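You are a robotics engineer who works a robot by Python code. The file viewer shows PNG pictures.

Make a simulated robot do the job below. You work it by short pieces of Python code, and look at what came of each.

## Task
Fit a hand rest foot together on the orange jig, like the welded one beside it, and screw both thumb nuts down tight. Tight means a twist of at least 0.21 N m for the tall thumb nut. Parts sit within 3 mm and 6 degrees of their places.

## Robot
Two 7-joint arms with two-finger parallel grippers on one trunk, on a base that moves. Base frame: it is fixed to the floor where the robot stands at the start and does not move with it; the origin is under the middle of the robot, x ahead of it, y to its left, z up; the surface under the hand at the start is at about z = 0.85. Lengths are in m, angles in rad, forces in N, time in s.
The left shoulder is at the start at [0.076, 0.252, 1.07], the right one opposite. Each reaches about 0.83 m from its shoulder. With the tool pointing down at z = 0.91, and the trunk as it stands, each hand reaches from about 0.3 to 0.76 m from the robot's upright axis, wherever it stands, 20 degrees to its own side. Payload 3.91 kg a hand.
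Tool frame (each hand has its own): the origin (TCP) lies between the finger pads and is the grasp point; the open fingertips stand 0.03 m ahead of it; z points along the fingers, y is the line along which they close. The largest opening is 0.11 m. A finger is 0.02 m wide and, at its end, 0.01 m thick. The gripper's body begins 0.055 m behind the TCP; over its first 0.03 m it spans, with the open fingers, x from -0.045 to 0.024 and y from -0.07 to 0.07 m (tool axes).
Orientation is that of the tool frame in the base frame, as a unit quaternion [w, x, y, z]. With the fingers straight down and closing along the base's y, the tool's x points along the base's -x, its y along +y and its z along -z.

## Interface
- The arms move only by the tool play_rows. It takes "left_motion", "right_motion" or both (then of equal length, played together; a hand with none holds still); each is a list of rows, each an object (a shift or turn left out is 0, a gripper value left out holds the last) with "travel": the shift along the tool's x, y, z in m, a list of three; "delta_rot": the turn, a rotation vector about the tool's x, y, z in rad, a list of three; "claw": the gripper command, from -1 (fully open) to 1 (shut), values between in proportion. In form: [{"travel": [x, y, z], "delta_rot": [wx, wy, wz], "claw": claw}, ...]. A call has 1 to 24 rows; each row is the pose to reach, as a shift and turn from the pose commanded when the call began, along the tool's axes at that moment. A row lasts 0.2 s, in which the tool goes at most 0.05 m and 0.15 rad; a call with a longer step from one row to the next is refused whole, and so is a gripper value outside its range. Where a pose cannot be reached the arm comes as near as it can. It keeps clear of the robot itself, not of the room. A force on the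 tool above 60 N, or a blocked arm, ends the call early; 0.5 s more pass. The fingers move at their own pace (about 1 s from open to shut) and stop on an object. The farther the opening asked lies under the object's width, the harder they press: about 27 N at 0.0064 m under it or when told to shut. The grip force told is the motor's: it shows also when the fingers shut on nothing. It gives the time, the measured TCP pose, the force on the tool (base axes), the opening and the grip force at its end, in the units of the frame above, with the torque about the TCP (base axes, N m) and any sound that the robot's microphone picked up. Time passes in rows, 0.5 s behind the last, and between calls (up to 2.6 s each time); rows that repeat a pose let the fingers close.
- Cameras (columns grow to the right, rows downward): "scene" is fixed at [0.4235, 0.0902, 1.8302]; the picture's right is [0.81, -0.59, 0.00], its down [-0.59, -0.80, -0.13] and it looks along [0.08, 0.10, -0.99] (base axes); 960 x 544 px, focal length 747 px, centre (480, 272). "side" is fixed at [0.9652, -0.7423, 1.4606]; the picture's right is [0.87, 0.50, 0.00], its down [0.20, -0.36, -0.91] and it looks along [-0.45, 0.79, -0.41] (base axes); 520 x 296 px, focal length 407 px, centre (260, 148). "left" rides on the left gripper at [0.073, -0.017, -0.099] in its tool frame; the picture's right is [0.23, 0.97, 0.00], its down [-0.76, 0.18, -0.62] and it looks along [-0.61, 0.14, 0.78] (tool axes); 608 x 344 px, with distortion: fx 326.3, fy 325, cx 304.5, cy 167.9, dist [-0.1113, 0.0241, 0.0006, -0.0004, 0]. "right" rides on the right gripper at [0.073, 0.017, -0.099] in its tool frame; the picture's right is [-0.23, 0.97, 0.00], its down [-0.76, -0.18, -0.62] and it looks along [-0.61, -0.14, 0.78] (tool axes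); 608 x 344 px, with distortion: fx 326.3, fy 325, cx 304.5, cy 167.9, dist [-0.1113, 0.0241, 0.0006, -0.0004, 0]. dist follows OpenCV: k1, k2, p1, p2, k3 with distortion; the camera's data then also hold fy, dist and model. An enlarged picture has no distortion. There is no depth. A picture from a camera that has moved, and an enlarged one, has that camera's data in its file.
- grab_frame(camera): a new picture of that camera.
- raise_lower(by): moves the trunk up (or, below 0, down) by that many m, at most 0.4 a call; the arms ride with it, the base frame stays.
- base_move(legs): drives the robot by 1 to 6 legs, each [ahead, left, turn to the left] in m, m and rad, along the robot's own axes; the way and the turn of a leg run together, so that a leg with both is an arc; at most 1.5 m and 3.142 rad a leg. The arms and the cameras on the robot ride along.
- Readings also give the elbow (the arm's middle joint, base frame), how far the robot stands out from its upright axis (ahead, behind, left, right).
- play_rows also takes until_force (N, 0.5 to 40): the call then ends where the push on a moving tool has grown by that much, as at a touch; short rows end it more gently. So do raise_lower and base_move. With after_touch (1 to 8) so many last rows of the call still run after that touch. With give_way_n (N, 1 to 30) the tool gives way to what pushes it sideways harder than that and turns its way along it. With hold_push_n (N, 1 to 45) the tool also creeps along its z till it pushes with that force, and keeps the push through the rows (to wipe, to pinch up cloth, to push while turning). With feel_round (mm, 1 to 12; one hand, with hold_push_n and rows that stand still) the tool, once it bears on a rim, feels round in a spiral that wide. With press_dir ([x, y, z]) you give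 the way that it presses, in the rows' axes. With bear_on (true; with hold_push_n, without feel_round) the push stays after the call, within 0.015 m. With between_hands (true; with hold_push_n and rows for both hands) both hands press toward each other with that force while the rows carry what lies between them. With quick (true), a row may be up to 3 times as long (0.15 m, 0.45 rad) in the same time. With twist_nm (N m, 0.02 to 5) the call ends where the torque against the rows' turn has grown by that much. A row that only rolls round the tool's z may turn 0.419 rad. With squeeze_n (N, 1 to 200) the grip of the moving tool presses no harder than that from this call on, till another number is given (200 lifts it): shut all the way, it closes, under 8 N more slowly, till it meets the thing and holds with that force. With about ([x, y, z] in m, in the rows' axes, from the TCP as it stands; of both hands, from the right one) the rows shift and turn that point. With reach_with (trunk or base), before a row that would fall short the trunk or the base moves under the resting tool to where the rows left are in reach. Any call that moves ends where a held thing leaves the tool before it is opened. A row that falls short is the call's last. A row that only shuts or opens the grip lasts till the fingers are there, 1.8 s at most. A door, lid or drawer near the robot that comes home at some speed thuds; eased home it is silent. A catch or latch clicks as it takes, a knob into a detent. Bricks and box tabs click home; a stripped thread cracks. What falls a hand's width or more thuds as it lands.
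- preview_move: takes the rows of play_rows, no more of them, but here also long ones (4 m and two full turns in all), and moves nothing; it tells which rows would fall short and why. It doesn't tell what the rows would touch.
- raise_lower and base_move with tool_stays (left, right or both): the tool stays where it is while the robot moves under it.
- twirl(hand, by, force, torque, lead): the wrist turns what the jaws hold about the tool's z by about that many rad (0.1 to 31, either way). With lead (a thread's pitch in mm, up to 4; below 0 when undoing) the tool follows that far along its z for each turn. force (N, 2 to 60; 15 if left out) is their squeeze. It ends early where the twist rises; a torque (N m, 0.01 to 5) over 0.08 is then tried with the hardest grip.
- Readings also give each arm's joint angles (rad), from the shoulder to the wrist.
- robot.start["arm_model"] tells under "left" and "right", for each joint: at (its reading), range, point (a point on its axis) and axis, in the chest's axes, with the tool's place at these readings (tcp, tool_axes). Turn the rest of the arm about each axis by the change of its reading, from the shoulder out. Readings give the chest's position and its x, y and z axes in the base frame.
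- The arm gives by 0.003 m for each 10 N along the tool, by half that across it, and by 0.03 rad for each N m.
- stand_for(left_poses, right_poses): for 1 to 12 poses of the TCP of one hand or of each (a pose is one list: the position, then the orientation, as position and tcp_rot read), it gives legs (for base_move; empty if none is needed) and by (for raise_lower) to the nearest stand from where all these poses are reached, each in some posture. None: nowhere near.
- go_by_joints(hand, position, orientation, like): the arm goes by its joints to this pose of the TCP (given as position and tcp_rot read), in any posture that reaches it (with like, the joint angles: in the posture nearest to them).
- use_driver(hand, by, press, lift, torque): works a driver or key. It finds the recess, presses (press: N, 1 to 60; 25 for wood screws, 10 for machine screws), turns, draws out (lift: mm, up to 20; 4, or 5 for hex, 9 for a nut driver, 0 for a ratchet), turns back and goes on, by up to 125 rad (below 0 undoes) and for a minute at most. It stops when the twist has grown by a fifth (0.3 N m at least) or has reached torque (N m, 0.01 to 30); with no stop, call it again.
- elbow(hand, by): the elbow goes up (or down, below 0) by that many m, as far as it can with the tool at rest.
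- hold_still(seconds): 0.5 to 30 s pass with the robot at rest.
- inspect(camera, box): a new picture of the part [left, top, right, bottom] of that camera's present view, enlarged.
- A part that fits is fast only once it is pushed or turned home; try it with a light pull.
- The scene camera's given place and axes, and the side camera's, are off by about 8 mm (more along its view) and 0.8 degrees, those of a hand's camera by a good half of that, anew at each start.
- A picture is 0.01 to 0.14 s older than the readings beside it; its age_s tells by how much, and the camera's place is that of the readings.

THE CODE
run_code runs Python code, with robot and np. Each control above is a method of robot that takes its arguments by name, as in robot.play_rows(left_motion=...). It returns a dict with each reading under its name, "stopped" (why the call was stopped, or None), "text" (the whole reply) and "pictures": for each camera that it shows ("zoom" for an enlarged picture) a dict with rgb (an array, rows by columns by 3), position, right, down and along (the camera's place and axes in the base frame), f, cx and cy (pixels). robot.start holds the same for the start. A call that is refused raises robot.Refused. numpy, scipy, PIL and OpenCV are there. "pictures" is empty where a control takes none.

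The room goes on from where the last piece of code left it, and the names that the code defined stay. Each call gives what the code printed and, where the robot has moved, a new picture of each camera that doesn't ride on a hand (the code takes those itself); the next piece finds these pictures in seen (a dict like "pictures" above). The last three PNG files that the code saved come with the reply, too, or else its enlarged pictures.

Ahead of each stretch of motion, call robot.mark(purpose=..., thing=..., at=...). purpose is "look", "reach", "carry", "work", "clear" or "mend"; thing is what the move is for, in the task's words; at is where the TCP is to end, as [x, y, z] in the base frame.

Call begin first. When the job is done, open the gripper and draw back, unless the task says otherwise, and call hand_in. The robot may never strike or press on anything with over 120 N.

Request:
begin()

```text
The code runs in /workdir/runs/start0.
time_s: 0.0
left_position: [0.404, 0.3039, 1.1892]
left_tcp_rot: [0.0, 0.001, 1.0, 0.0]
left_wrist_force: [-0.4, -0.7, 0.3]
left_torque: [-0.02, 0.02, -0.02]
left_opening: 0.1103
left_gripper_force: 0.1
left_joint angles: [0.253, 2.316, 0.853, 1.759, 2.367, -1.778, 0.714]
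left_elbow: [0.1632, 0.4821, 1.2958]
right_position: [0.4237, -0.0825, 1.1073]
right_tcp_rot: [0.0, 0.0, 1.0, 0.0]
right_wrist_force: [0.3, 0.2, 0.0]
right_torque: [0.02, 0.0, -0.02]
right_opening: 0.1101
right_gripper_force: 0.1
right_joint angles: [2.365, 0.394, -1.147, 1.784, -1.215, 2.011, -1.621]
right_elbow: [0.3831, -0.3563, 1.1607]
trunk travel left (down, up): [-0.333, 0.181]
robot x, y, heading: [-0.002, 0.0039, -0.003]
stands out: [0.476, 0.31, 0.562, 0.425]
chest position: [0.059, 0.0004, 1.0803]
chest axes: [[0.8501, 0.0, -0.5266], [0.0, 1.0, 0.0], [0.5266, 0.0, 0.8501]]
at 0 s; pictures: scene, side
```

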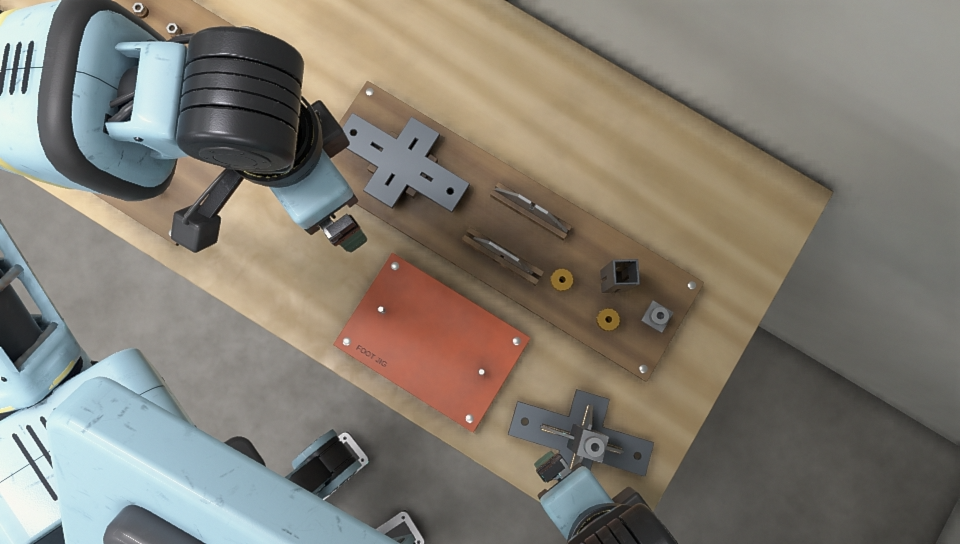

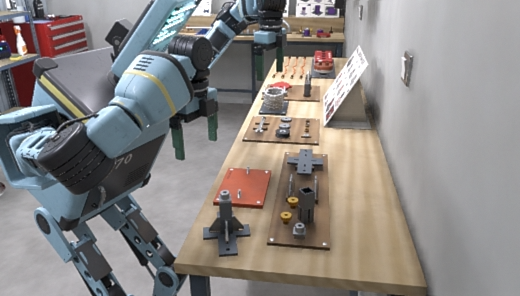

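```python
from PIL import Image
import json
def save(p,name):
    Image.fromarray(p['rgb']).save(name)
print(robot.start.keys())
print(robot.start['arm_model'])
r=robot.inspect(camera='scene',box=[320,70,520,230]); z1=r['pictures']['zoom']; save(z1,'a.png'); print(r['text']); print({k:v for k,v in z1.items() if k!='rgb'}, z1['rgb'].shape)
r=robot.inspect(camera='scene',box=[450,170,710,350]); z2=r['pictures']['zoom']; save(z2,'b.png')
r=robot.inspect(camera='scene',box=[490,375,670,495]); z3=r['pictures']['zoom']; save(z3,'c.png')
```

```text
dict_keys(['stopped', 'text', 'time_s', 'left_position', 'left_tcp_rot', 'left_wrist_force', 'left_torque', 'left_opening', 'left_gripper_force', 'left_joint angles', 'left_elbow', 'right_position', 'right_tcp_rot', 'right_wrist_force', 'right_torque', 'right_opening', 'right_gripper_force', 'right_joint angles', 'right_elbow', 'trunk travel left (down, up)', 'robot x, y, heading', 'stands out', 'chest position', 'chest axes', 'pictures', 'arm_model'])
{'left': {'at': [0.25325, 2.3157, 0.85382, 1.76016, 2.36579, -1.77814, 0.71349], 'range': [[-1.15192, 2.96706], [-0.40143, 2.56563], [-2.56563, 2.56563], [0.03491, 2.51327], [-2.86234, 2.86234], [-2.00713, 2.00713], [-3.00197, 3.00197]], 'point': [[0.02, 0.182, 0.0], [0.02, 0.252, 0.0], [0.003, 0.3254, 0.0655], [-0.0216, 0.4813, 0.2394], [0.0274, 0.4372, 0.3183], [0.1361, 0.3034, 0.4363], [0.1651, 0.3034, 0.3896]], 'axis': [[0.0, -1.0, 0.0], [0.9681, 0.0, 0.2505], [0.1698, -0.7352, -0.6563], [0.8507, 0.4455, -0.2789], [-0.5205, 0.6402, -0.565], [-0.5561, -0.7563, -0.3446], [-0.5269, 0.0001, 0.8499]], 'slides': [False, False, False, False, False, False, False], 'tcp': [0.2362, 0.3034, 0.2748], 'tool_axes': [[-0.8499, -0.0003, -0.5269], [-0.0002, 1.0, -0.0003], [0.5269, -0.0001, -0.8499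]]}, 'right': {'at': [2.36422, 0.39462, -1.14616, 1.78425, -1.21457, 2.00992, -1.62193], 'range': [[-1.15192, 2.96706], [-0.40143, 2.56563], [-2.56563, 2.56563], [0.03491, 2.51327], [-2.86234, 2.86234], [-2.00713, 2.00713], [-3.00197, 3.00197]], 'point': [[0.02, -0.182, 0.0], [0.02, -0.252, 0.0], [0.0846, -0.2904, 0.0657], [0.2341, -0.3547, 0.2351], [0.2347, -0.2718, 0.2959], [0.1962, -0.0831, 0.3767], [0.2252, -0.0831, 0.33]], 'axis': [[0.0, -1.0, 0.0], [0.7127, 0.0, -0.7014], [0.6475, -0.3845, 0.6579], [-0.7606, -0.3803, 0.5263], [-0.1839, 0.9035, 0.3871], [-0.8488, 0.0526, -0.5261], [0.5268, 0.0008, -0.85]], 'slides': [False, False, False, False, False, False, False], 'tcp': [0.2963, -0.083, 0.2153], 'tool_axes': [[-0.85, 0.0016, -0.5268], [0.0009, 1.0, 0.0015], [0.5268, 0.0008, -0.85]]}}
3.40 times; it has an f, cx and cy of its own
{'position': array([0.4235, 0.0902, 1.8302]), 'right': array([ 0.8067, -0.591 ,  0.    ]), 'down': array([-0.5859, -0.7998, -0.1301]), 'along': array([ 0.0769,  0.105 , -0.9915]), 'f': 2540.9, 'cx': 684.0, 'cy': 686.8, 'age_s': 0.041} (544, 960, 3)
at 0 s; pictures: a.png, b.png, c.png
```

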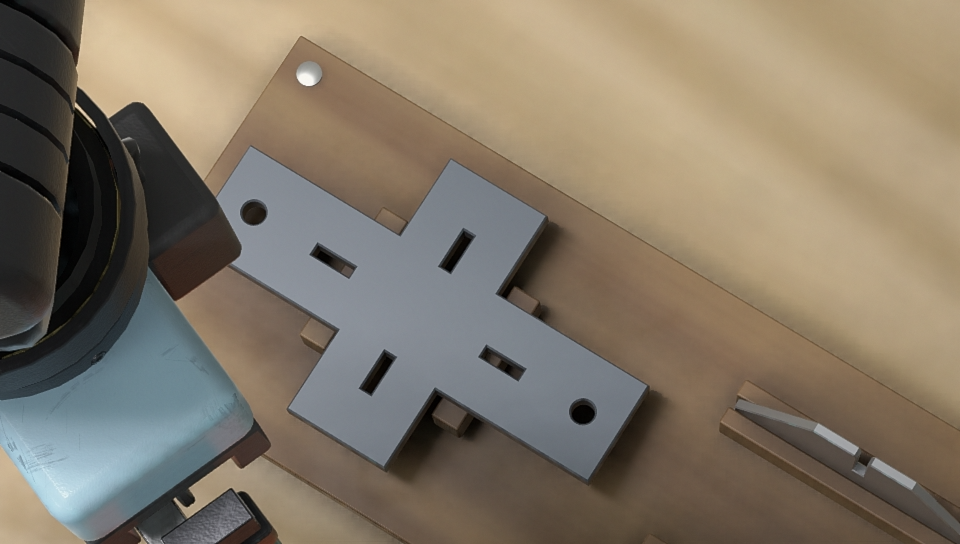

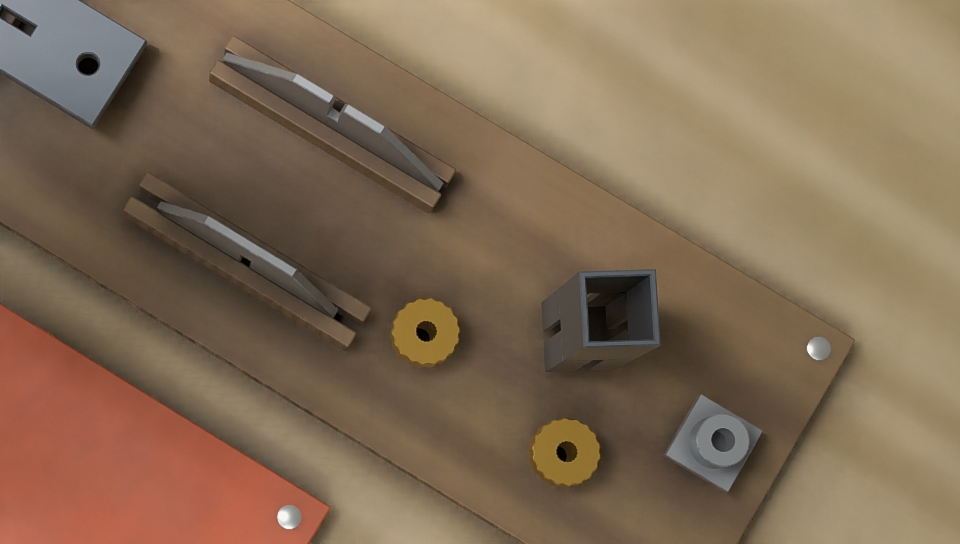

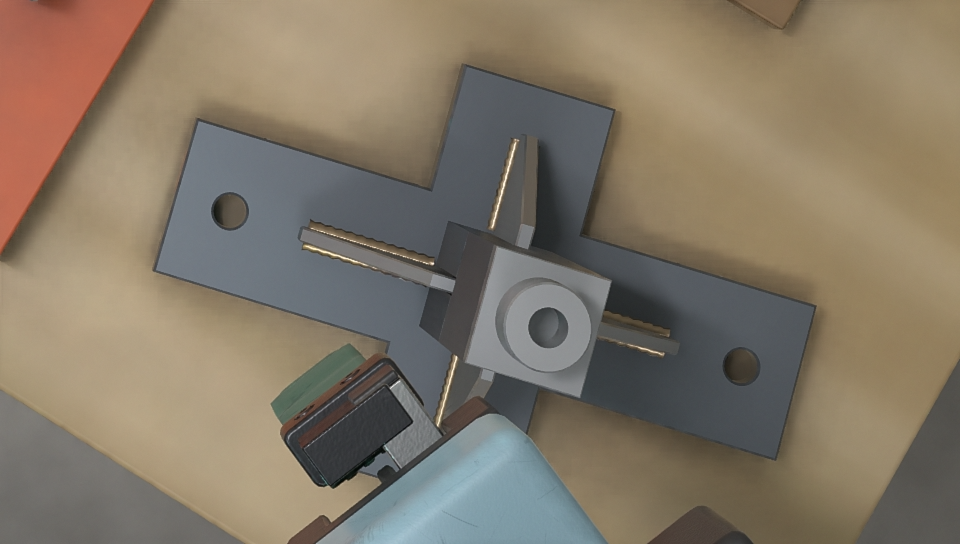

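```python
r=robot.inspect(camera='side',box=[195,160,285,265]); s1=r['pictures']['zoom']; Image.fromarray(s1['rgb']).resize((1040,592),Image.LANCZOS).save('a.png')
r=robot.inspect(camera='side',box=[262,172,342,244]); s2=r['pictures']['zoom']; Image.fromarray(s2['rgb']).resize((1040,592),Image.LANCZOS).save('b.png')
r=robot.inspect(camera='scene',box=[325,245,540,440]); z4=r['pictures']['zoom']; save(z4,'c.png')
```

```text
at 0 s; pictures: a.png, b.png, c.png
```

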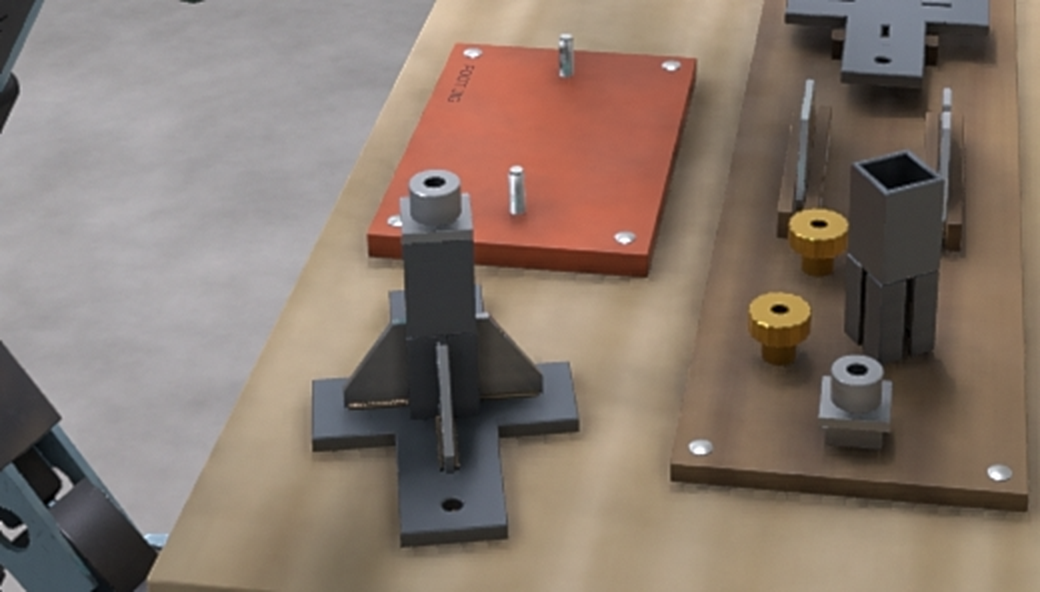

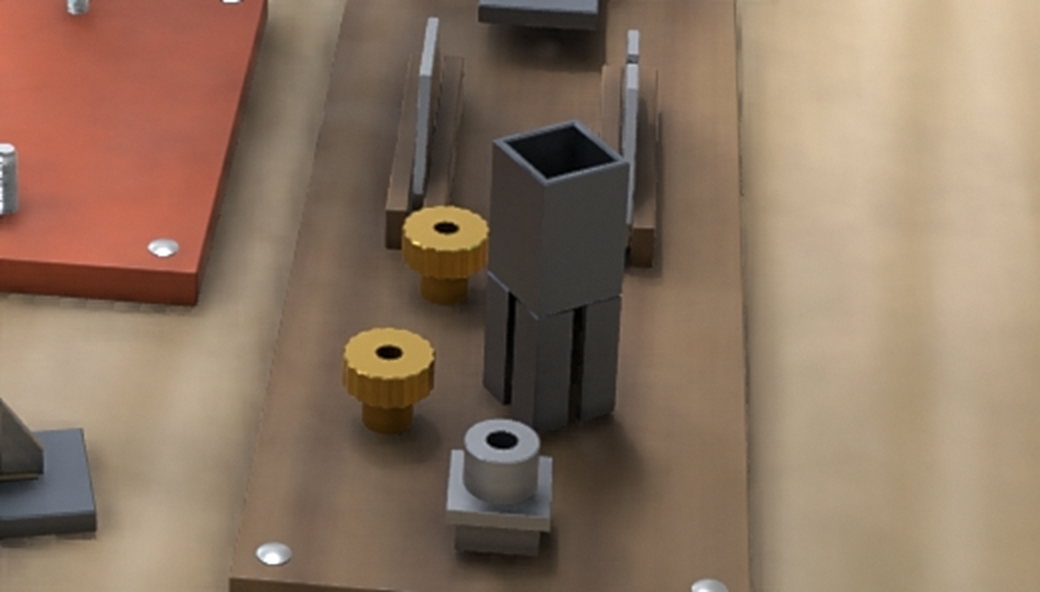

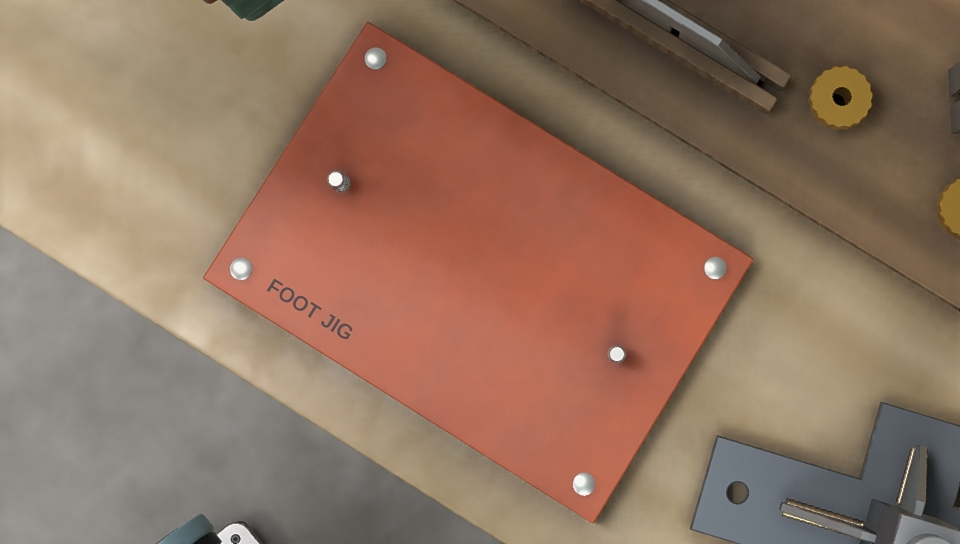

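```python
r=robot.grab_frame(camera='left'); L0=r['pictures']['left']; save(L0,'a.png'); print({k:v for k,v in L0.items() if k!='rgb'})
r=robot.grab_frame(camera='right'); R0=r['pictures']['right']; save(R0,'b.png'); print({k:v for k,v in R0.items() if k!='rgb'})
r=robot.inspect(camera='side',box=[310,40,380,130]); s3=r['pictures']['zoom']; Image.fromarray(s3['rgb']).resize((1040,592),Image.LANCZOS).save('c.png')
```

```text
{'position': array([0.3312, 0.2855, 1.2878]), 'right': array([-2.285e-01,  9.736e-01, -6.000e-04]), 'down': array([0.7608, 0.1789, 0.6237]), 'along': array([ 0.6073,  0.1421, -0.7817]), 'f': 326.3, 'cx': 304.5, 'cy': 167.9, 'fy': 325.0, 'dist': array([-0.1113,  0.0241,  0.0006, -0.0004,  0.    ]), 'model': 'radial', 'age_s': 0.032}
{'position': array([ 0.3502, -0.0665,  1.2061]), 'right': array([2.296e-01, 9.733e-01, 6.000e-04]), 'down': array([ 0.7609, -0.18  ,  0.6233]), 'along': array([ 0.6068, -0.1428, -0.782 ]), 'f': 326.3, 'cx': 304.5, 'cy': 167.9, 'fy': 325.0, 'dist': array([-0.1113,  0.0241,  0.0006, -0.0004,  0.    ]), 'model': 'radial', 'age_s': 0.049}
at 0 s; pictures: a.png, b.png, c.png
```

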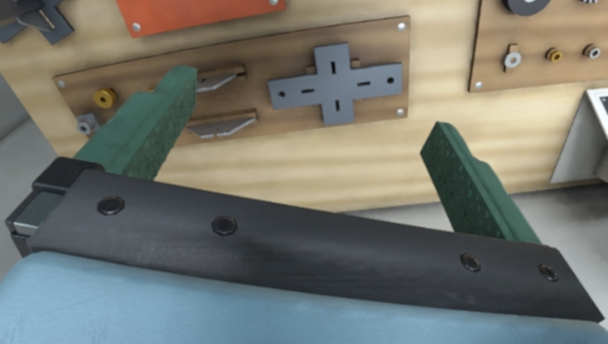

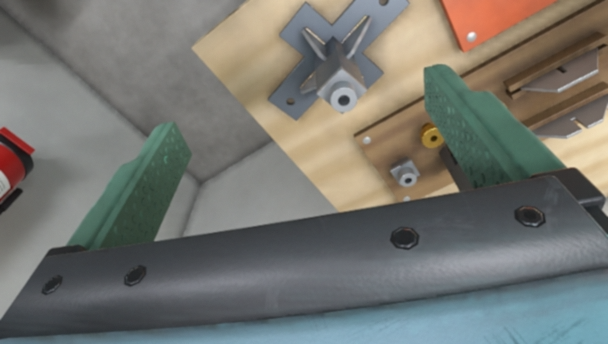

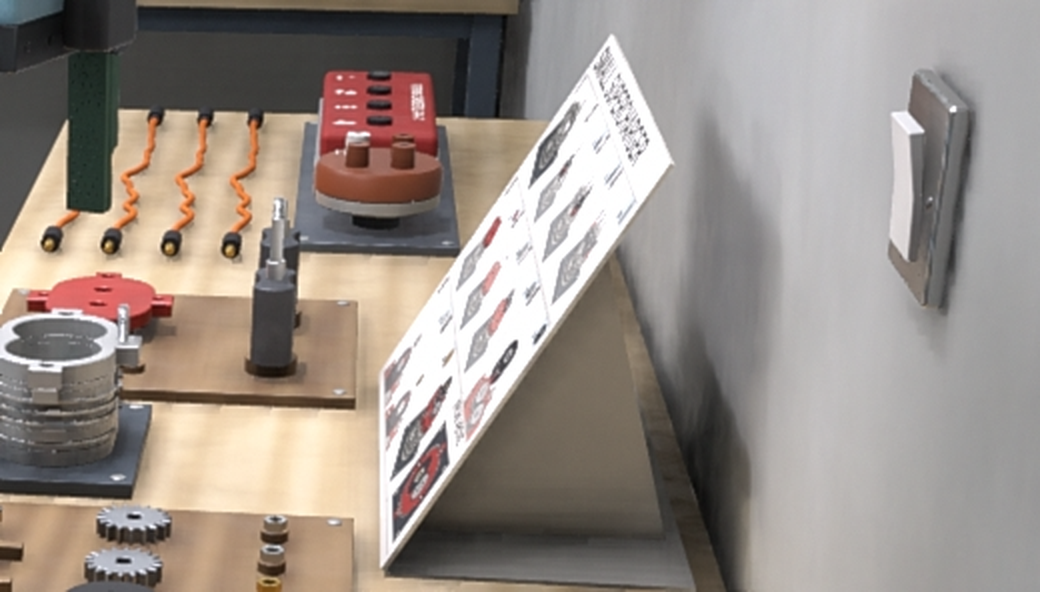

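```python
import pickle
PICS={}
def zoom(cam,box,name=None,fn=None,scale=1):
    r=robot.inspect(camera=cam,box=[int(round(b)) for b in box]); p=r['pictures']['zoom']
    p=dict(p); p['cam']=cam
    if name: PICS[name]=p
    if fn:
        im=Image.fromarray(p['rgb'])
        if scale!=1: im=im.resize((int(im.width*scale),int(im.height*scale)),Image.LANCZOS)
        im.save(fn)
    return p
p=zoom('right',[255,0,420,125],'R0_sample','a.png',2); print({k:v for k,v in p.items() if k!='rgb'},p['rgb'].shape)
p=zoom('right',[490,25,608,150],'R0_ribs','b.png',2)
p=zoom('left',[260,35,415,130],'L0_plate','c.png',2)
```

```text
{'position': array([ 0.3502, -0.0665,  1.2061]), 'right': array([2.296e-01, 9.733e-01, 6.000e-04]), 'down': array([ 0.7609, -0.18  ,  0.6233]), 'along': array([ 0.6068, -0.1428, -0.782 ]), 'f': 846.6, 'cx': 213.4, 'cy': 457.7, 'age_s': 0.049, 'cam': 'right'} (346, 608, 3)
at 0 s; pictures: a.png, b.png, c.png
```

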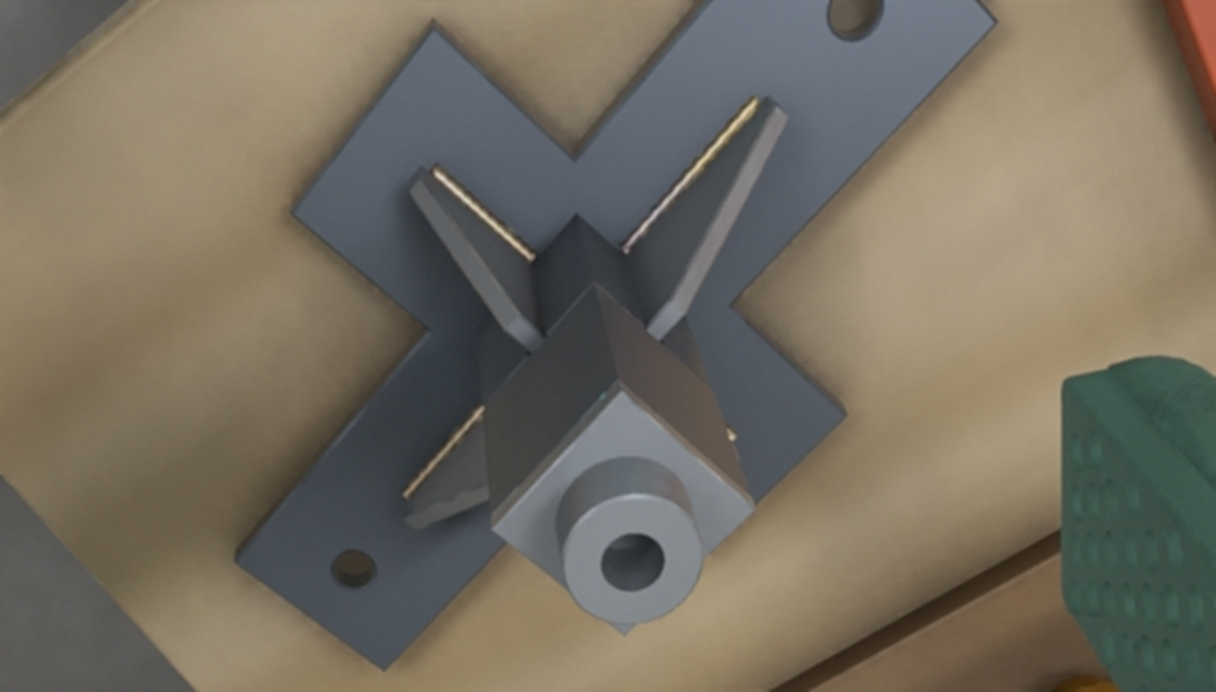

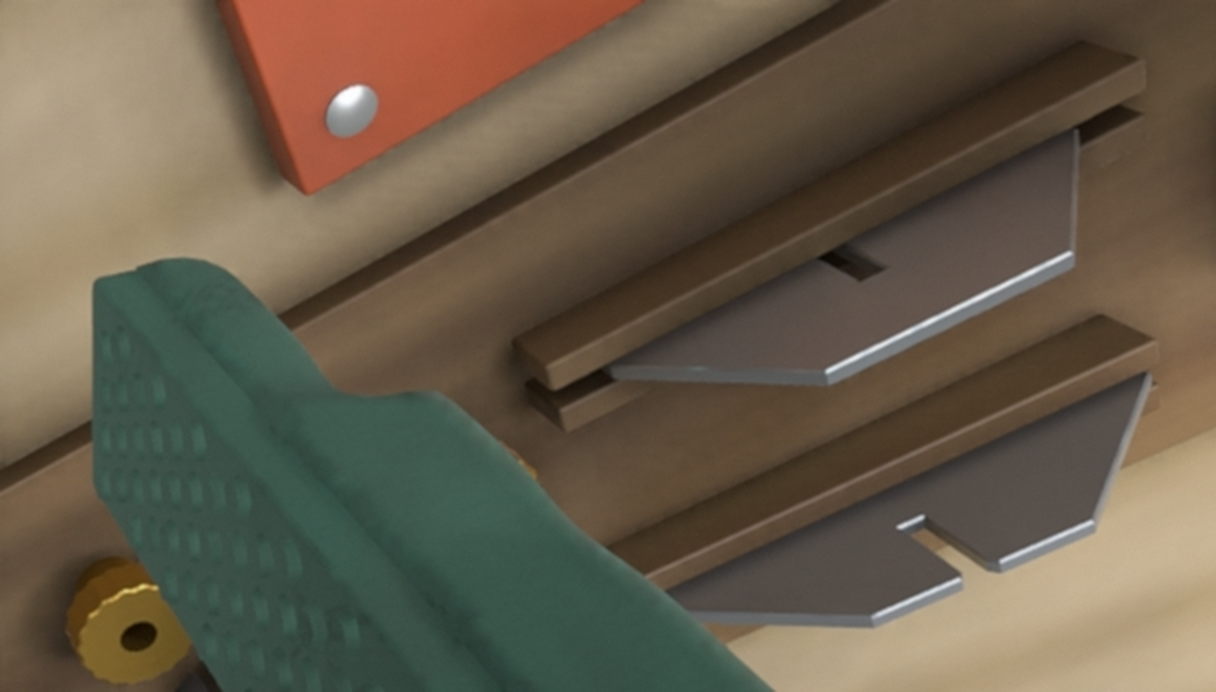

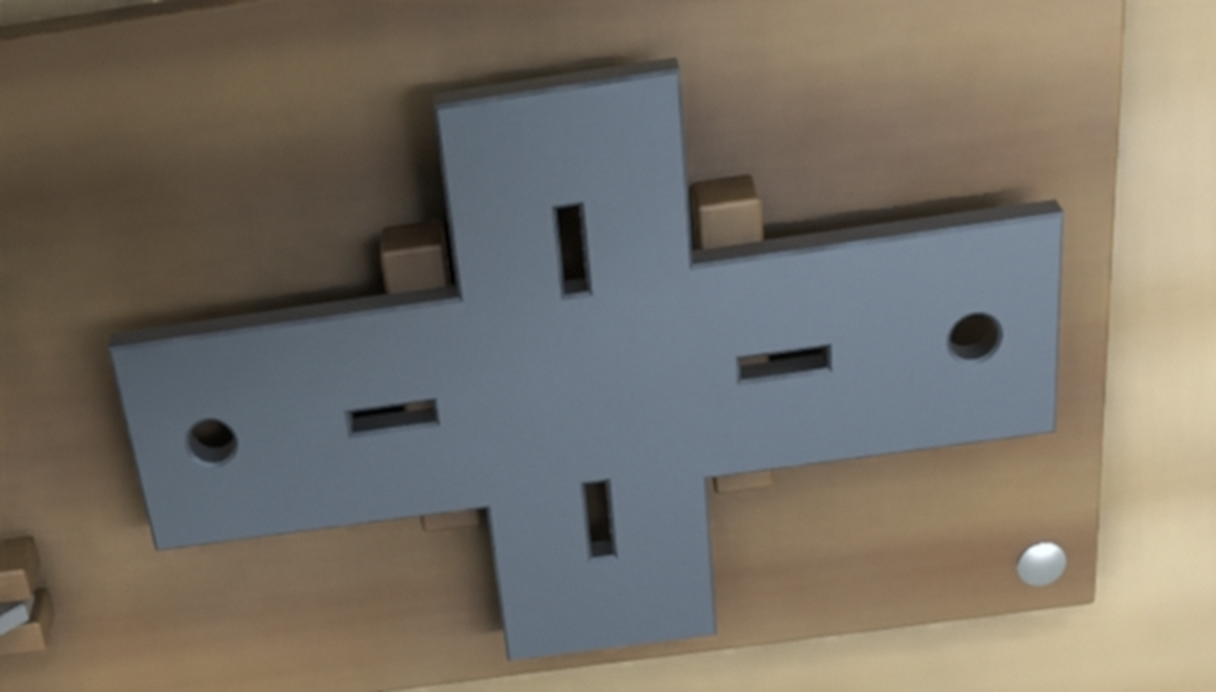

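```python
import cv2
from scipy.spatial.transform import Rotation as Rot
from scipy.optimize import least_squares
from scipy import ndimage as ndi
np.set_printoptions(precision=4,suppress=True,linewidth=160)
for n,p,c in [('z1',z1,'scene'),('z2',z2,'scene'),('z3',z3,'scene'),('z4',z4,'scene'),('s1',s1,'side'),('s2',s2,'side')]:
    p=dict(p); p['cam']=c; PICS[n]=p
CAL={c:np.zeros(6) for c in ['scene','side','left','right']}  # shift (cam axes), rotvec (cam axes)
def camRT(p,cal=None):
    cal=CAL if cal is None else cal
    if '_R' not in p:
        R=np.array([p['right'],p['down'],p['along']],float).T
        U,_,Vt=np.linalg.svd(R); p['_R']=U@Vt
    R=p['_R']; c=cal[p['cam']]
    return R@Rot.from_rotvec(c[3:6]).as_matrix(), np.array(p['position'])+R@c[:3]
def proj(p,X,cal=None):
    R,t=camRT(p,cal); Y=(np.asarray(X,float)-t)@R
    return np.stack([p['f']*Y[...,0]/Y[...,2]+p['cx'],p['f']*Y[...,1]/Y[...,2]+p['cy']],-1)
def ray(p,u,v,cal=None):
    R,t=camRT(p,cal); d=R@np.array([(u-p['cx'])/p['f'],(v-p['cy'])/p['f'],1]); return t,d/np.linalg.norm(d)
def onz(p,u,v,z):
    t,d=ray(p,u,v); return t+d*(z-t[2])/d[2]
def tri(obs):
    A=np.zeros((3,3));b=np.zeros(3);rs=[]
    for n,u,v in obs:
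        t,d=ray(PICS[n],u,v); M=np.eye(3)-np.outer(d,d); A+=M;b+=M@t; rs.append((t,M))
    X=np.linalg.solve(A,b); return X,np.array([np.linalg.norm(M@(X-t))*1000 for t,M in rs])
print(s1['rgb'].shape)
print('studL',tri([('z4',335,179),('s1',566/2,37/2)]))
print('studR',tri([('z4',617,354),('s1',516/2,170/2)]))
print('nut1',tri([('z2',426,331),('s2',446/2,228/2)]))
print('nut2',tri([('z2',567,452),('s2',389/2,352/2),('R0_ribs',138/2,636/2)]))
print('cap',tri([('z2',723,440),('s2',502/2,440/2)]))
print('holeL',tri([('z1',254,212),('L0_plate',975/2,336/2)]))
print('holeR',tri([('z1',582,411),('L0_plate',212/2,441/2),('s1',883/2,60/2)]))
print('samplecap',tri([('z3',548,327),('R0_sample',632/2,562/2),('s1',435/2,182/2)]))
print('tube',tri([('z2',581,272),('s2',493/2,141/2)]),tri([('z2',658,345),('s2',627/2,162/2)]))
print('jig corner',tri([('z4',752,260),('s1',648/2,256/2),('R0_ribs',308/2,194/2)]))
```

```text
(296, 520, 3)
studL (array([0.3677, 0.2273, 0.8826]), array([0.9319, 0.9319]))
studR (array([0.4241, 0.0874, 0.8846]), array([0.4236, 0.4236]))
nut1 (array([0.5756, 0.1205, 0.8819]), array([0.4689, 0.4689]))
nut2 (array([0.5931, 0.0412, 0.8831]), array([3.7342, 1.7637, 4.8974]))
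cap (array([0.6462, 0.0105, 0.8902]), array([0.8177, 0.8177]))
holeL (array([0.4719, 0.4337, 0.8909]), array([0.6915, 0.6915]))
holeR (array([0.5295, 0.3   , 0.8779]), array([0.6641, 1.4041, 0.9952]))
samplecap (array([ 0.4771, -0.059 ,  0.9664]), array([2.5836, 4.473 , 2.3088]))
tube (array([0.6172, 0.0941, 0.9429]), array([14.4263, 14.4263])) (array([0.6451, 0.0657, 0.953 ]), array([11.6992, 11.6992]))
jig corner (array([0.5013, 0.0823, 0.8595]), array([3.013 , 2.1888, 4.4058]))
at 0 s; pictures: none, as the robot has not moved
```

```python
p=zoom('left',[110,0,300,108],'L0_jig','a.png',2)
p=zoom('left',[40,55,270,150],'L0_ribs','b.png',2)
p=zoom('side',[255,135,345,185],'s_plate','c.png',2)
```

```text
at 0 s; pictures: a.png, b.png, c.png
```

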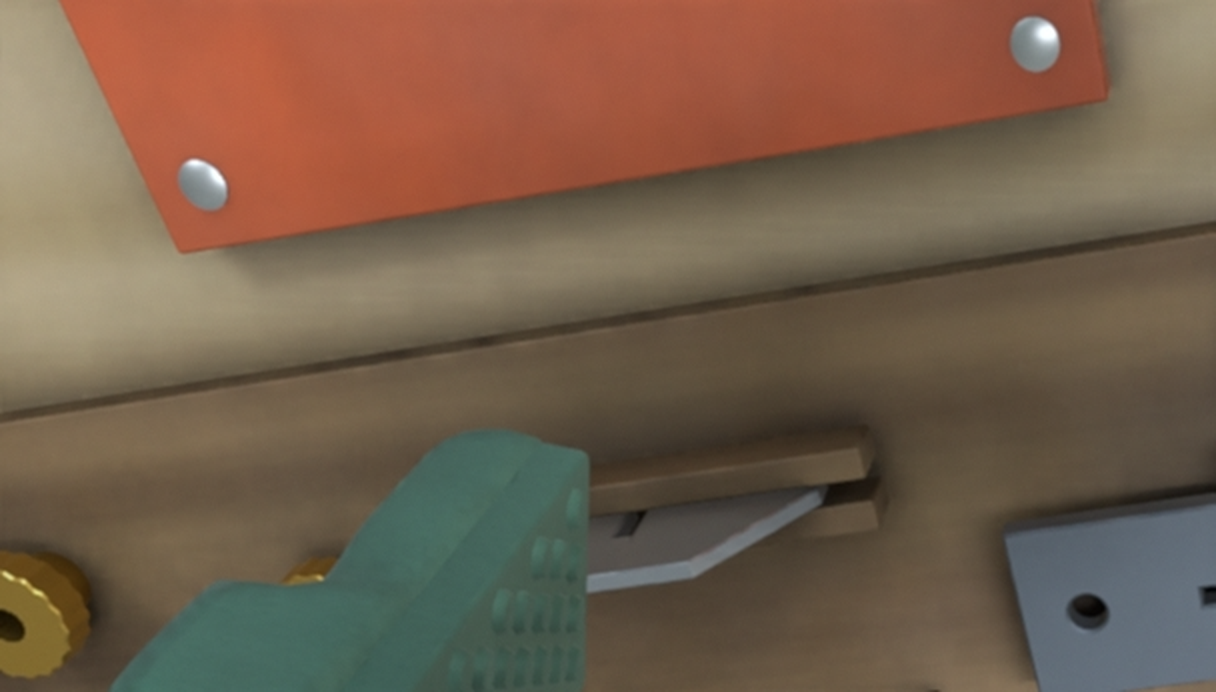

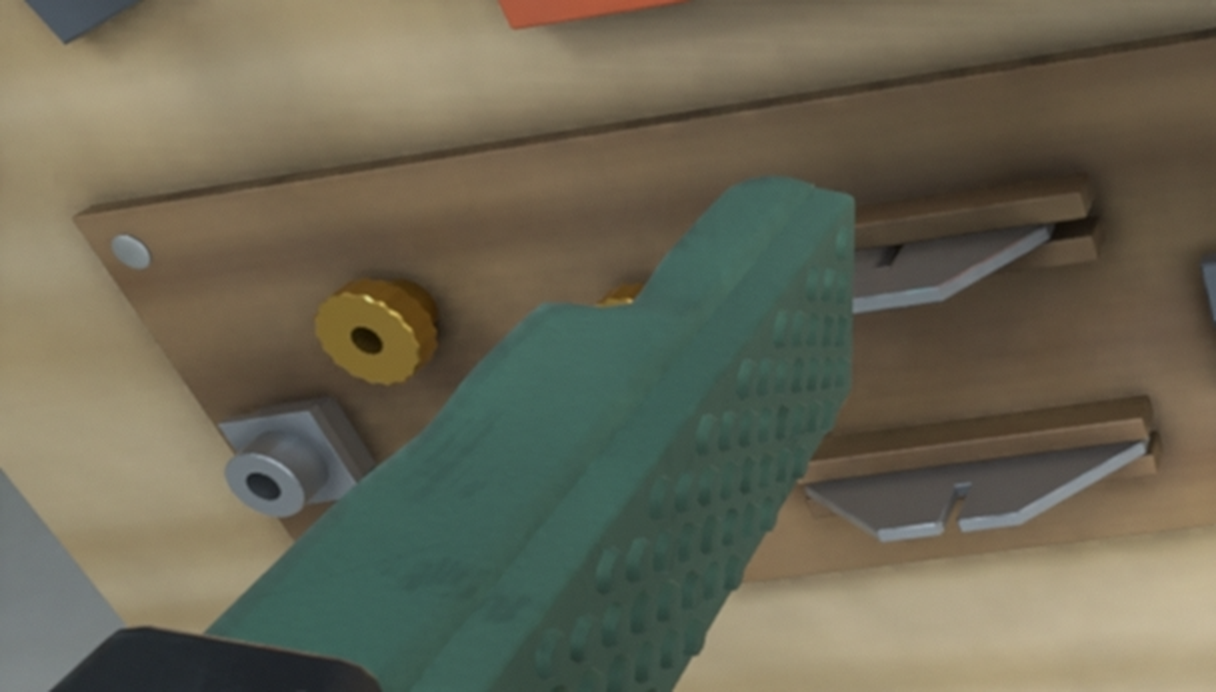

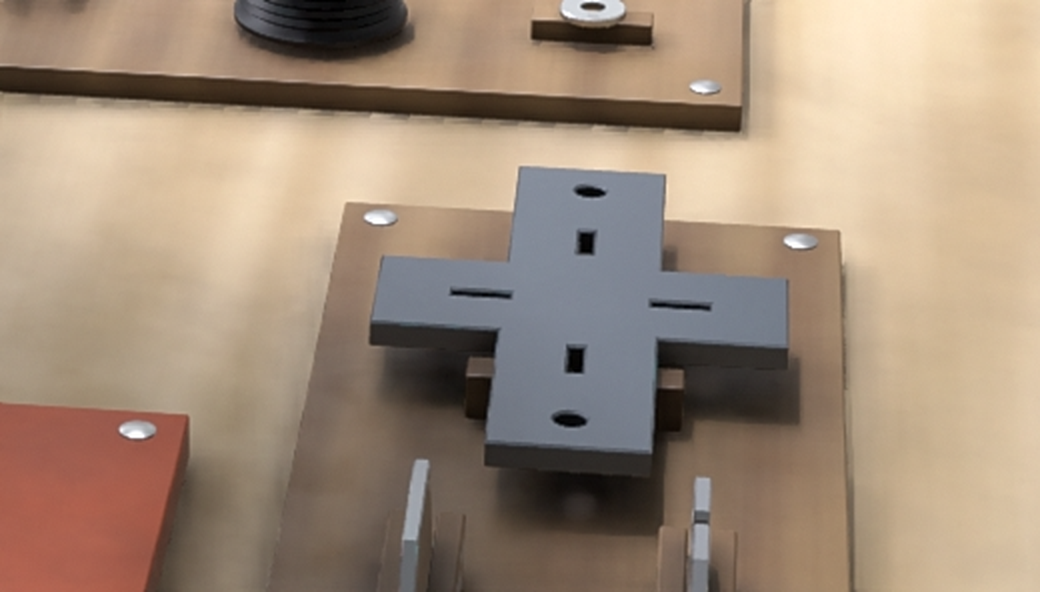

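```python
p=zoom('right',[340,110,470,210],'R0_cap','a.png',2)
p=zoom('scene',[560,245,720,390],'z5','b.png',1)
p=zoom('left',[180,60,270,145],'L0_ribs2','c.png',2)
```

```text
at 0 s; pictures: a.png, b.png, c.png
```

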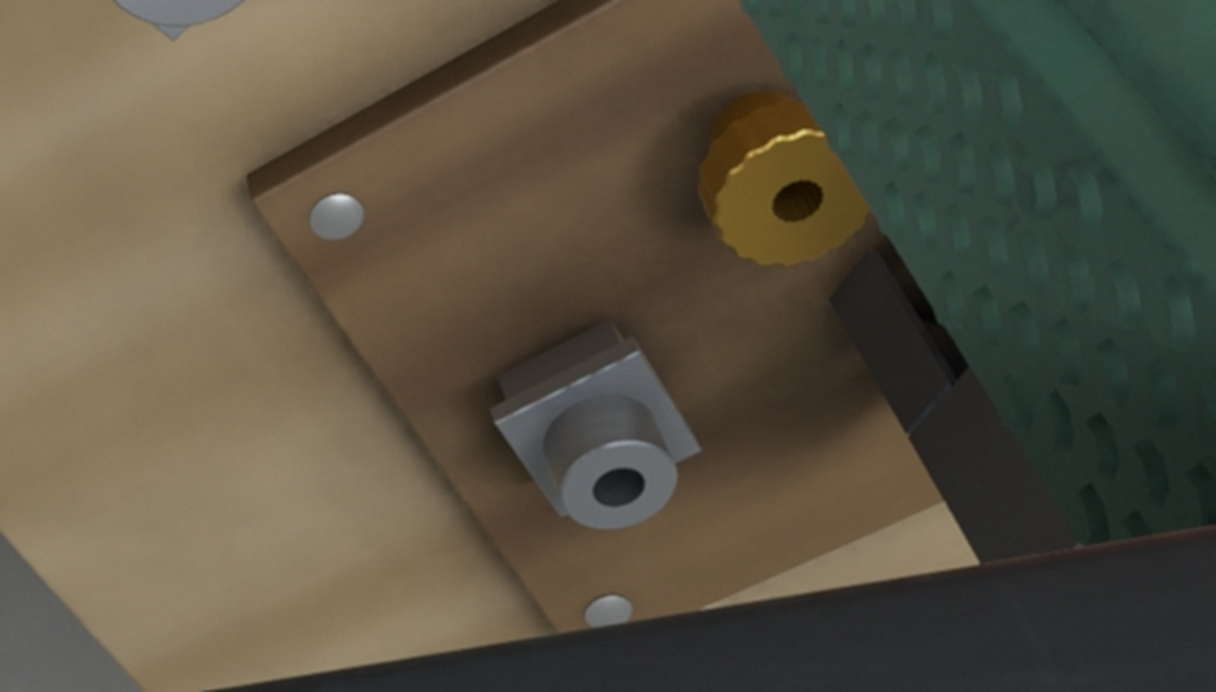

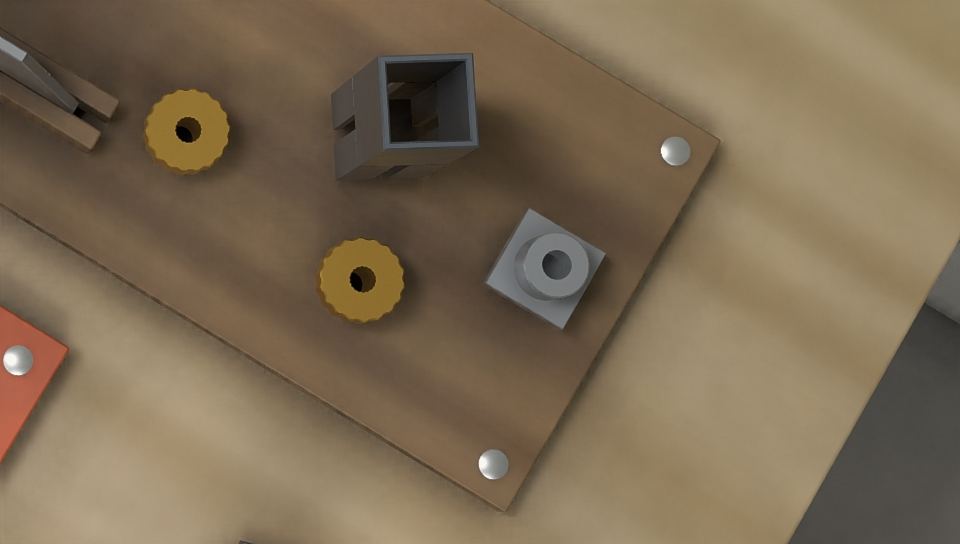

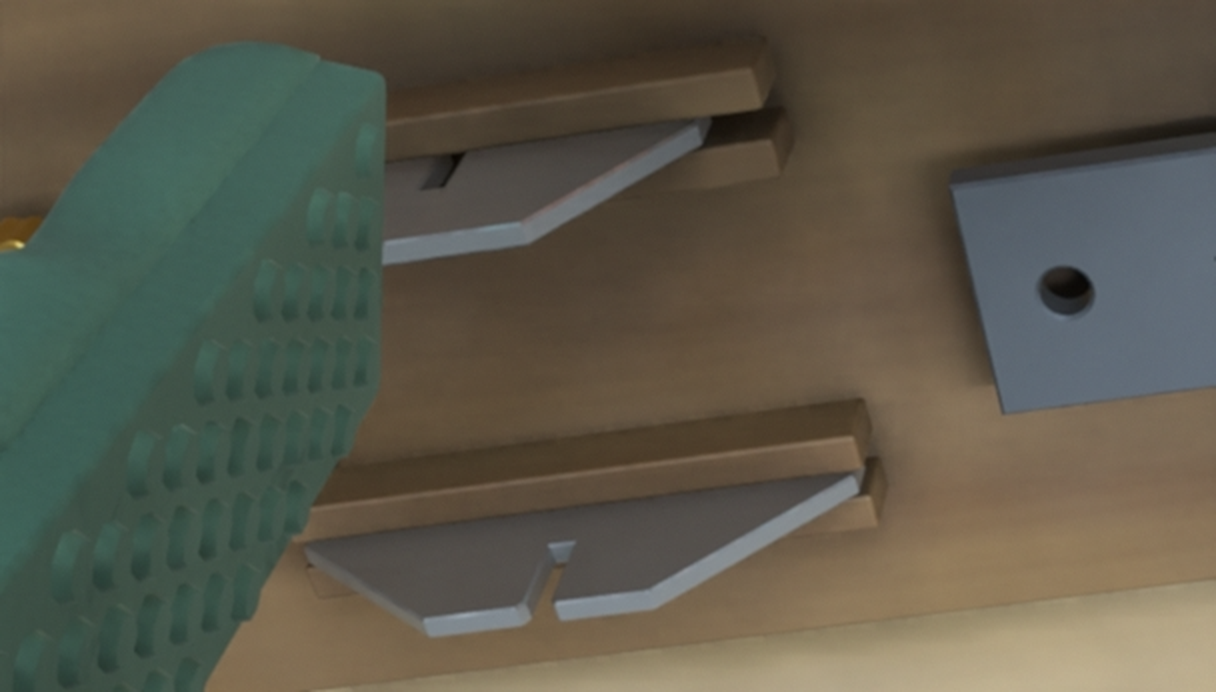

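```python
def H(n,u,v): return (n,u/2,v/2)
OBS={
'pl_LF':[('z1',251,147),H('L0_plate',1055,431),H('s_plate',666,175)],
'pl_LN':[H('L0_plate',1062,211),H('s_plate',519,167)],
'pl_FL':[('z1',452,159),H('L0_plate',716,633),H('s_plate',787,279)],
'pl_FR':[('z1',548,217),H('L0_plate',508,660),H('s_plate',788,347)],
'pl_RF':[('z1',649,387),H('L0_plate',157,549),H('s_plate',651,453)],
'pl_RN':[('z1',588,480),H('L0_plate',111,348),H('s_plate',485,443)],
'pl_NR':[('z1',385,467),H('L0_plate',438,108),H('s_plate',370,321)],
'pl_NL':[('z1',287,409),H('L0_plate',679,70),H('s_plate',382,256)],
'pl_hL':[('z1',254,212),H('L0_plate',975,336),H('s_plate',590,191)],
'pl_hR':[('z1',582,411),H('L0_plate',212,441),H('s_plate',570,419)],
'bs_FL':[('z1',309,74),H('L0_plate',1041,564),H('s_plate',800,241)],
'bs_NR':[('z5',493,464),H('L0_ribs',130,251),H('R0_cap',337,216),H('s2',274,553)],
'bs_FR':[('z5',676,151),H('R0_cap',608,611),H('s1',999,472)],
'jg_FL':[('z4',368,22),H('L0_jig',1107,98),H('s_plate',188,415)],
'jg_FR':[('z4',752,260),H('L0_jig',182,253),H('R0_ribs',308,194),H('s1',648,256)],
'jg_NR':[('z4',595,522),H('s1',369,236)],
'jg_NL':[('z4',204,278),H('s1',457,43)],
'js_FL':[('z4',375,58),H('L0_jig',1035,43),H('s_plate',137,430)],
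'js_FR':[('z4',715,268),H('L0_jig',203,184),H('R0_ribs',352,110),H('s1',625,238)],
'js_NL':[('z4',240,269),H('s1',473,53)],
'sa_LF':[('z3',197,120),H('R0_sample',997,20)],
'sa_FL':[('z3',464,65),H('R0_sample',846,413),H('s1',570,362)],
'sa_FR':[('z3',615,110),H('s1',579,415)],
'sa_RF':[('z3',816,306),H('R0_sample',385,670),H('s1',507,526)],
'sa_RN':[('z3',776,459),H('R0_sample',236,561),H('s1',401,534)],
'sa_NL':[H('R0_sample',434,28),H('s1',313,380)],
'sa_NR':[H('R0_sample',293,213),H('s1',312,437)],
'st_L':[('z4',335,179),H('s1',566,37)],
'st_R':[('z4',617,354),H('s1',516,170)],
'nu_1':[('z2',426,331),H('s2',446,228)],
'nu_2':[('z2',567,452),H('s2',389,352),H('R0_cap',797,201),H('L0_ribs',366,340)],
'ca_t':[('z2',723,440),H('s2',502,440),H('R0_cap',618,487),H('L0_ribs',263,486)],
'sc_t':[('z3',548,327),H('R0_sample',632,562),H('s1',435,182)],
'cf_NR':[('z5',563,328),H('s2',447,512),H('R0_cap',496,421),H('L0_ribs',220,424)],
'cf_NL':[('z5',487,283),H('s2',452,450),H('R0_cap',638,349)],
'cf_FL':[('z5',530,209),H('s2',552,458),H('R0_cap',700,450)],
'cf_FR':[('z5',605,255),H('s2',551,519)],
'tu_a':[('z5',380,56),H('s2',575,121)],
'tu_b':[('z5',385,149),H('s2',493,141)],
'tu_c':[('z5',478,146),H('s2',546,183)],
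'tu_d':[('z5',473,54),H('s2',627,162)],
}
def run_ba(OBS,verbose=True):
    names=list(OBS); groups=sorted({n[:2] for n in names}); cams=['scene','side','left','right']
    X0={n:tri(OBS[n])[0] for n in names}
    x0=np.r_[np.concatenate([CAL[c] for c in cams]),np.concatenate([X0[n][:2] for n in names]),[np.mean([X0[n][2] for n in names if n[:2]==g]) for g in groups]]
    def unpack(x):
        cal={c:x[6*i:6*i+6] for i,c in enumerate(cams)}
        P={n:np.r_[x[24+2*i:26+2*i],x[24+2*len(names)+groups.index(n[:2])]] for i,n in enumerate(names)}
        return cal,P
    def res(x):
        cal,P=unpack(x); r=[]
        for n in names:
            for pn,u,v in OBS[n]: r+=list((proj(PICS[pn],P[n],cal)-[u,v])/0.7)
        for c in cams:
            s=np.array([.005,.005,.008,.008,.008,.008])*(1 if c in('scene','side') else .55)
            r+=list(cal[c]/s)
        return np.array(r)
    s=least_squares(res,x0,loss='soft_l1',f_scale=2,x_scale=1e-3)
    cal,P=unpack(s.x); sd=np.sqrt(np.diag(np.linalg.inv(s.jac.T@s.jac)))
    if verbose:
        for i,c in enumerate(cams): print(c,cal[c]*1000,sd[6*i:6*i+6]*1000)
        for n in names: print(n,P[n],[np.round(np.linalg.norm(proj(PICS[pn],P[n],cal)-[u,v]),1).item() for pn,u,v in OBS[n]])
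        print(sd[24:26],sd[-1])
    return cal,P
cal,P=run_ba(OBS); CAL.update(cal)
```

```text
scene [-4.6955  6.9251  7.4439  3.7933  9.4123  5.5607] [2.9784 2.9441 4.4791 2.6899 2.9412 2.6969]
side [ -0.1402   3.2464 -10.0364   1.5912  -1.0563   2.1477] [3.262  3.1478 7.2359 1.1038 2.5751 2.0476]
left [ -1.0201   0.7247  -4.6243   2.9592 -11.4144  -5.4729] [2.3892 2.1019 2.8842 3.167  2.476  2.2665]
right [ 3.6587  0.5494  1.9747  4.348   1.7099 -1.7836] [2.4258 1.9676 2.7478 2.521  2.7439 2.5178]
pl_LF [0.4902 0.454  0.8779] [1.0, 0.7, 0.5]
pl_LN [0.4493 0.4377 0.8779] [0.3, 0.5]
pl_FL [0.5493 0.4039 0.8779] [0.5, 0.4, 0.4]
pl_FR [0.5656 0.3633 0.8779] [0.3, 0.4, 0.1]
pl_RF [0.557  0.2864 0.8779] [0.7, 0.4, 0.5]
pl_RN [0.5165 0.2707 0.8779] [0.9, 0.5, 0.7]
pl_NR [0.4577 0.3208 0.8779] [0.7, 0.4, 0.7]
pl_NL [0.4412 0.3611 0.8779] [0.2, 0.1, 0.1]
pl_hL [0.4757 0.4316 0.8779] [0.7, 0.6, 0.4]
pl_hR [0.5308 0.2936 0.8779] [0.8, 1.0, 0.3]
bs_FL [0.5275 0.4724 0.8572] [0.5, 0.5, 0.5]
bs_NR [ 0.5945 -0.0375  0.8572] [0.3, 0.3, 0.2, 0.2]
bs_FR [0.7124 0.0092 0.8572] [0.2, 0.2, 0.4]
jg_FL [0.4236 0.2759 0.8596] [0.3, 0.1, 0.6]
jg_FR [0.5014 0.0809 0.8596] [1.4, 0.9, 0.1, 0.6]
jg_NR [0.3724 0.0286 0.8596] [0.1, 0.4]
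jg_NL [0.2938 0.224  0.8596] [0.2, 0.6]
js_FL [0.4164 0.2596 0.8609] [0.5, 0.4, 0.2]
js_FR [0.4849 0.0878 0.8609] [0.2, 0.1, 0.1, 0.3]
js_NL [0.3096 0.2173 0.8609] [0.1, 0.3]
sa_LF [0.4399 0.0257 0.854 ] [0.1, 0.1]
sa_FL [ 0.5098 -0.0072  0.854 ] [0.5, 0.8, 0.9]
sa_FR [ 0.5363 -0.0425  0.854 ] [0.2, 1.8]
sa_RF [ 0.5483 -0.1189  0.854 ] [0.1, 0.2, 0.6]
sa_RN [ 0.5133 -0.145   0.854 ] [0.2, 0.3, 0.2]
sa_NL [ 0.4173 -0.0767  0.854 ] [0.1, 0.1]
sa_NR [ 0.4432 -0.1115  0.854 ] [0.2, 0.7]
st_L [0.3698 0.2217 0.8841] [0.1, 0.2]
st_R [0.4251 0.0833 0.8841] [0.1, 0.3]
nu_1 [0.5765 0.1156 0.8816] [0.1, 0.4]
nu_2 [0.5929 0.0402 0.8816] [0.1, 0.3, 0.1, 0.2]
ca_t [0.6467 0.0057 0.8887] [0.5, 0.2, 0.4, 0.1]
sc_t [ 0.4766 -0.0594  0.9651] [0.1, 0.2, 0.2]
cf_NR [ 0.6388 -0.0137  0.873 ] [0.2, 0.6, 0.2, 0.5]
cf_NL [0.6274 0.0138 0.873 ] [0.8, 0.6, 0.8]
cf_FL [0.6551 0.0249 0.873 ] [0.6, 0.6, 0.8]
cf_FR [ 0.666  -0.0027  0.873 ] [0.7, 1.5]
tu_a [0.6284 0.096  0.9466] [0.4, 1.2]
tu_b [0.6115 0.0717 0.9466] [0.3, 0.7]
tu_c [0.6358 0.0552 0.9466] [0.4, 0.9]
tu_d [0.6525 0.079  0.9466] [0.2, 0.6]
[0.0028 0.0033] 0.0032816215414411243
at 0 s; pictures: none, as the robot has not moved
```

```python
ST=robot.start
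def pose(r,h):
    q=r[h+'_tcp_rot']; return np.array(r[h+'_position'],float), Rot.from_quat([q[1],q[2],q[3],q[0]]).as_matrix()
def draw(p,segs,fn=None,scale=2,pts=(),col=(255,0,0)):
    im=cv2.resize(p['rgb'],None,fx=scale,fy=scale,interpolation=cv2.INTER_CUBIC)
    for s in segs:
        uv=proj(p,np.array(s))*scale-0.5
        if np.abs(uv).max()>2e4: continue
        cv2.polylines(im,[np.round(uv*16).astype(np.int32)],False,col,1,cv2.LINE_AA,4)
    for X in pts:
        uv=proj(p,X)*scale-0.5
        cv2.drawMarker(im,tuple(int(round(a)) for a in uv),(255,255,0),cv2.MARKER_CROSS,12,1)
    if fn: Image.fromarray(im).save(fn)
    return im
def fingersegs(r,h):
    t,R=pose(r,h); o=r[h+'_opening']/2; S=[]
    for s in(-1,1):
        S.append(np.array([[.01,s*o,-.03],[.01,s*o,.03],[-.01,s*o,.03],[-.01,s*o,-.03]])@R.T+t)
        S.append(np.array([[.01,s*o,.03],[.01,s*(o+.01),.03],[-.01,s*(o+.01),.03],[-.01,s*o,.03]])@R.T+t)
    return S
p=zoom('left',[60,30,560,270],'L0_f'); draw(p,fingersegs(ST,'left'),'a.png')
p=zoom('right',[60,30,580,270],'R0_f'); draw(p,fingersegs(ST,'right'),'b.png')
p=zoom('side',[160,95,240,170],'s_f'); draw(p,fingersegs(ST,'right'),'c.png')
```

```text
at 0 s; pictures: a.png, b.png, c.png
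```

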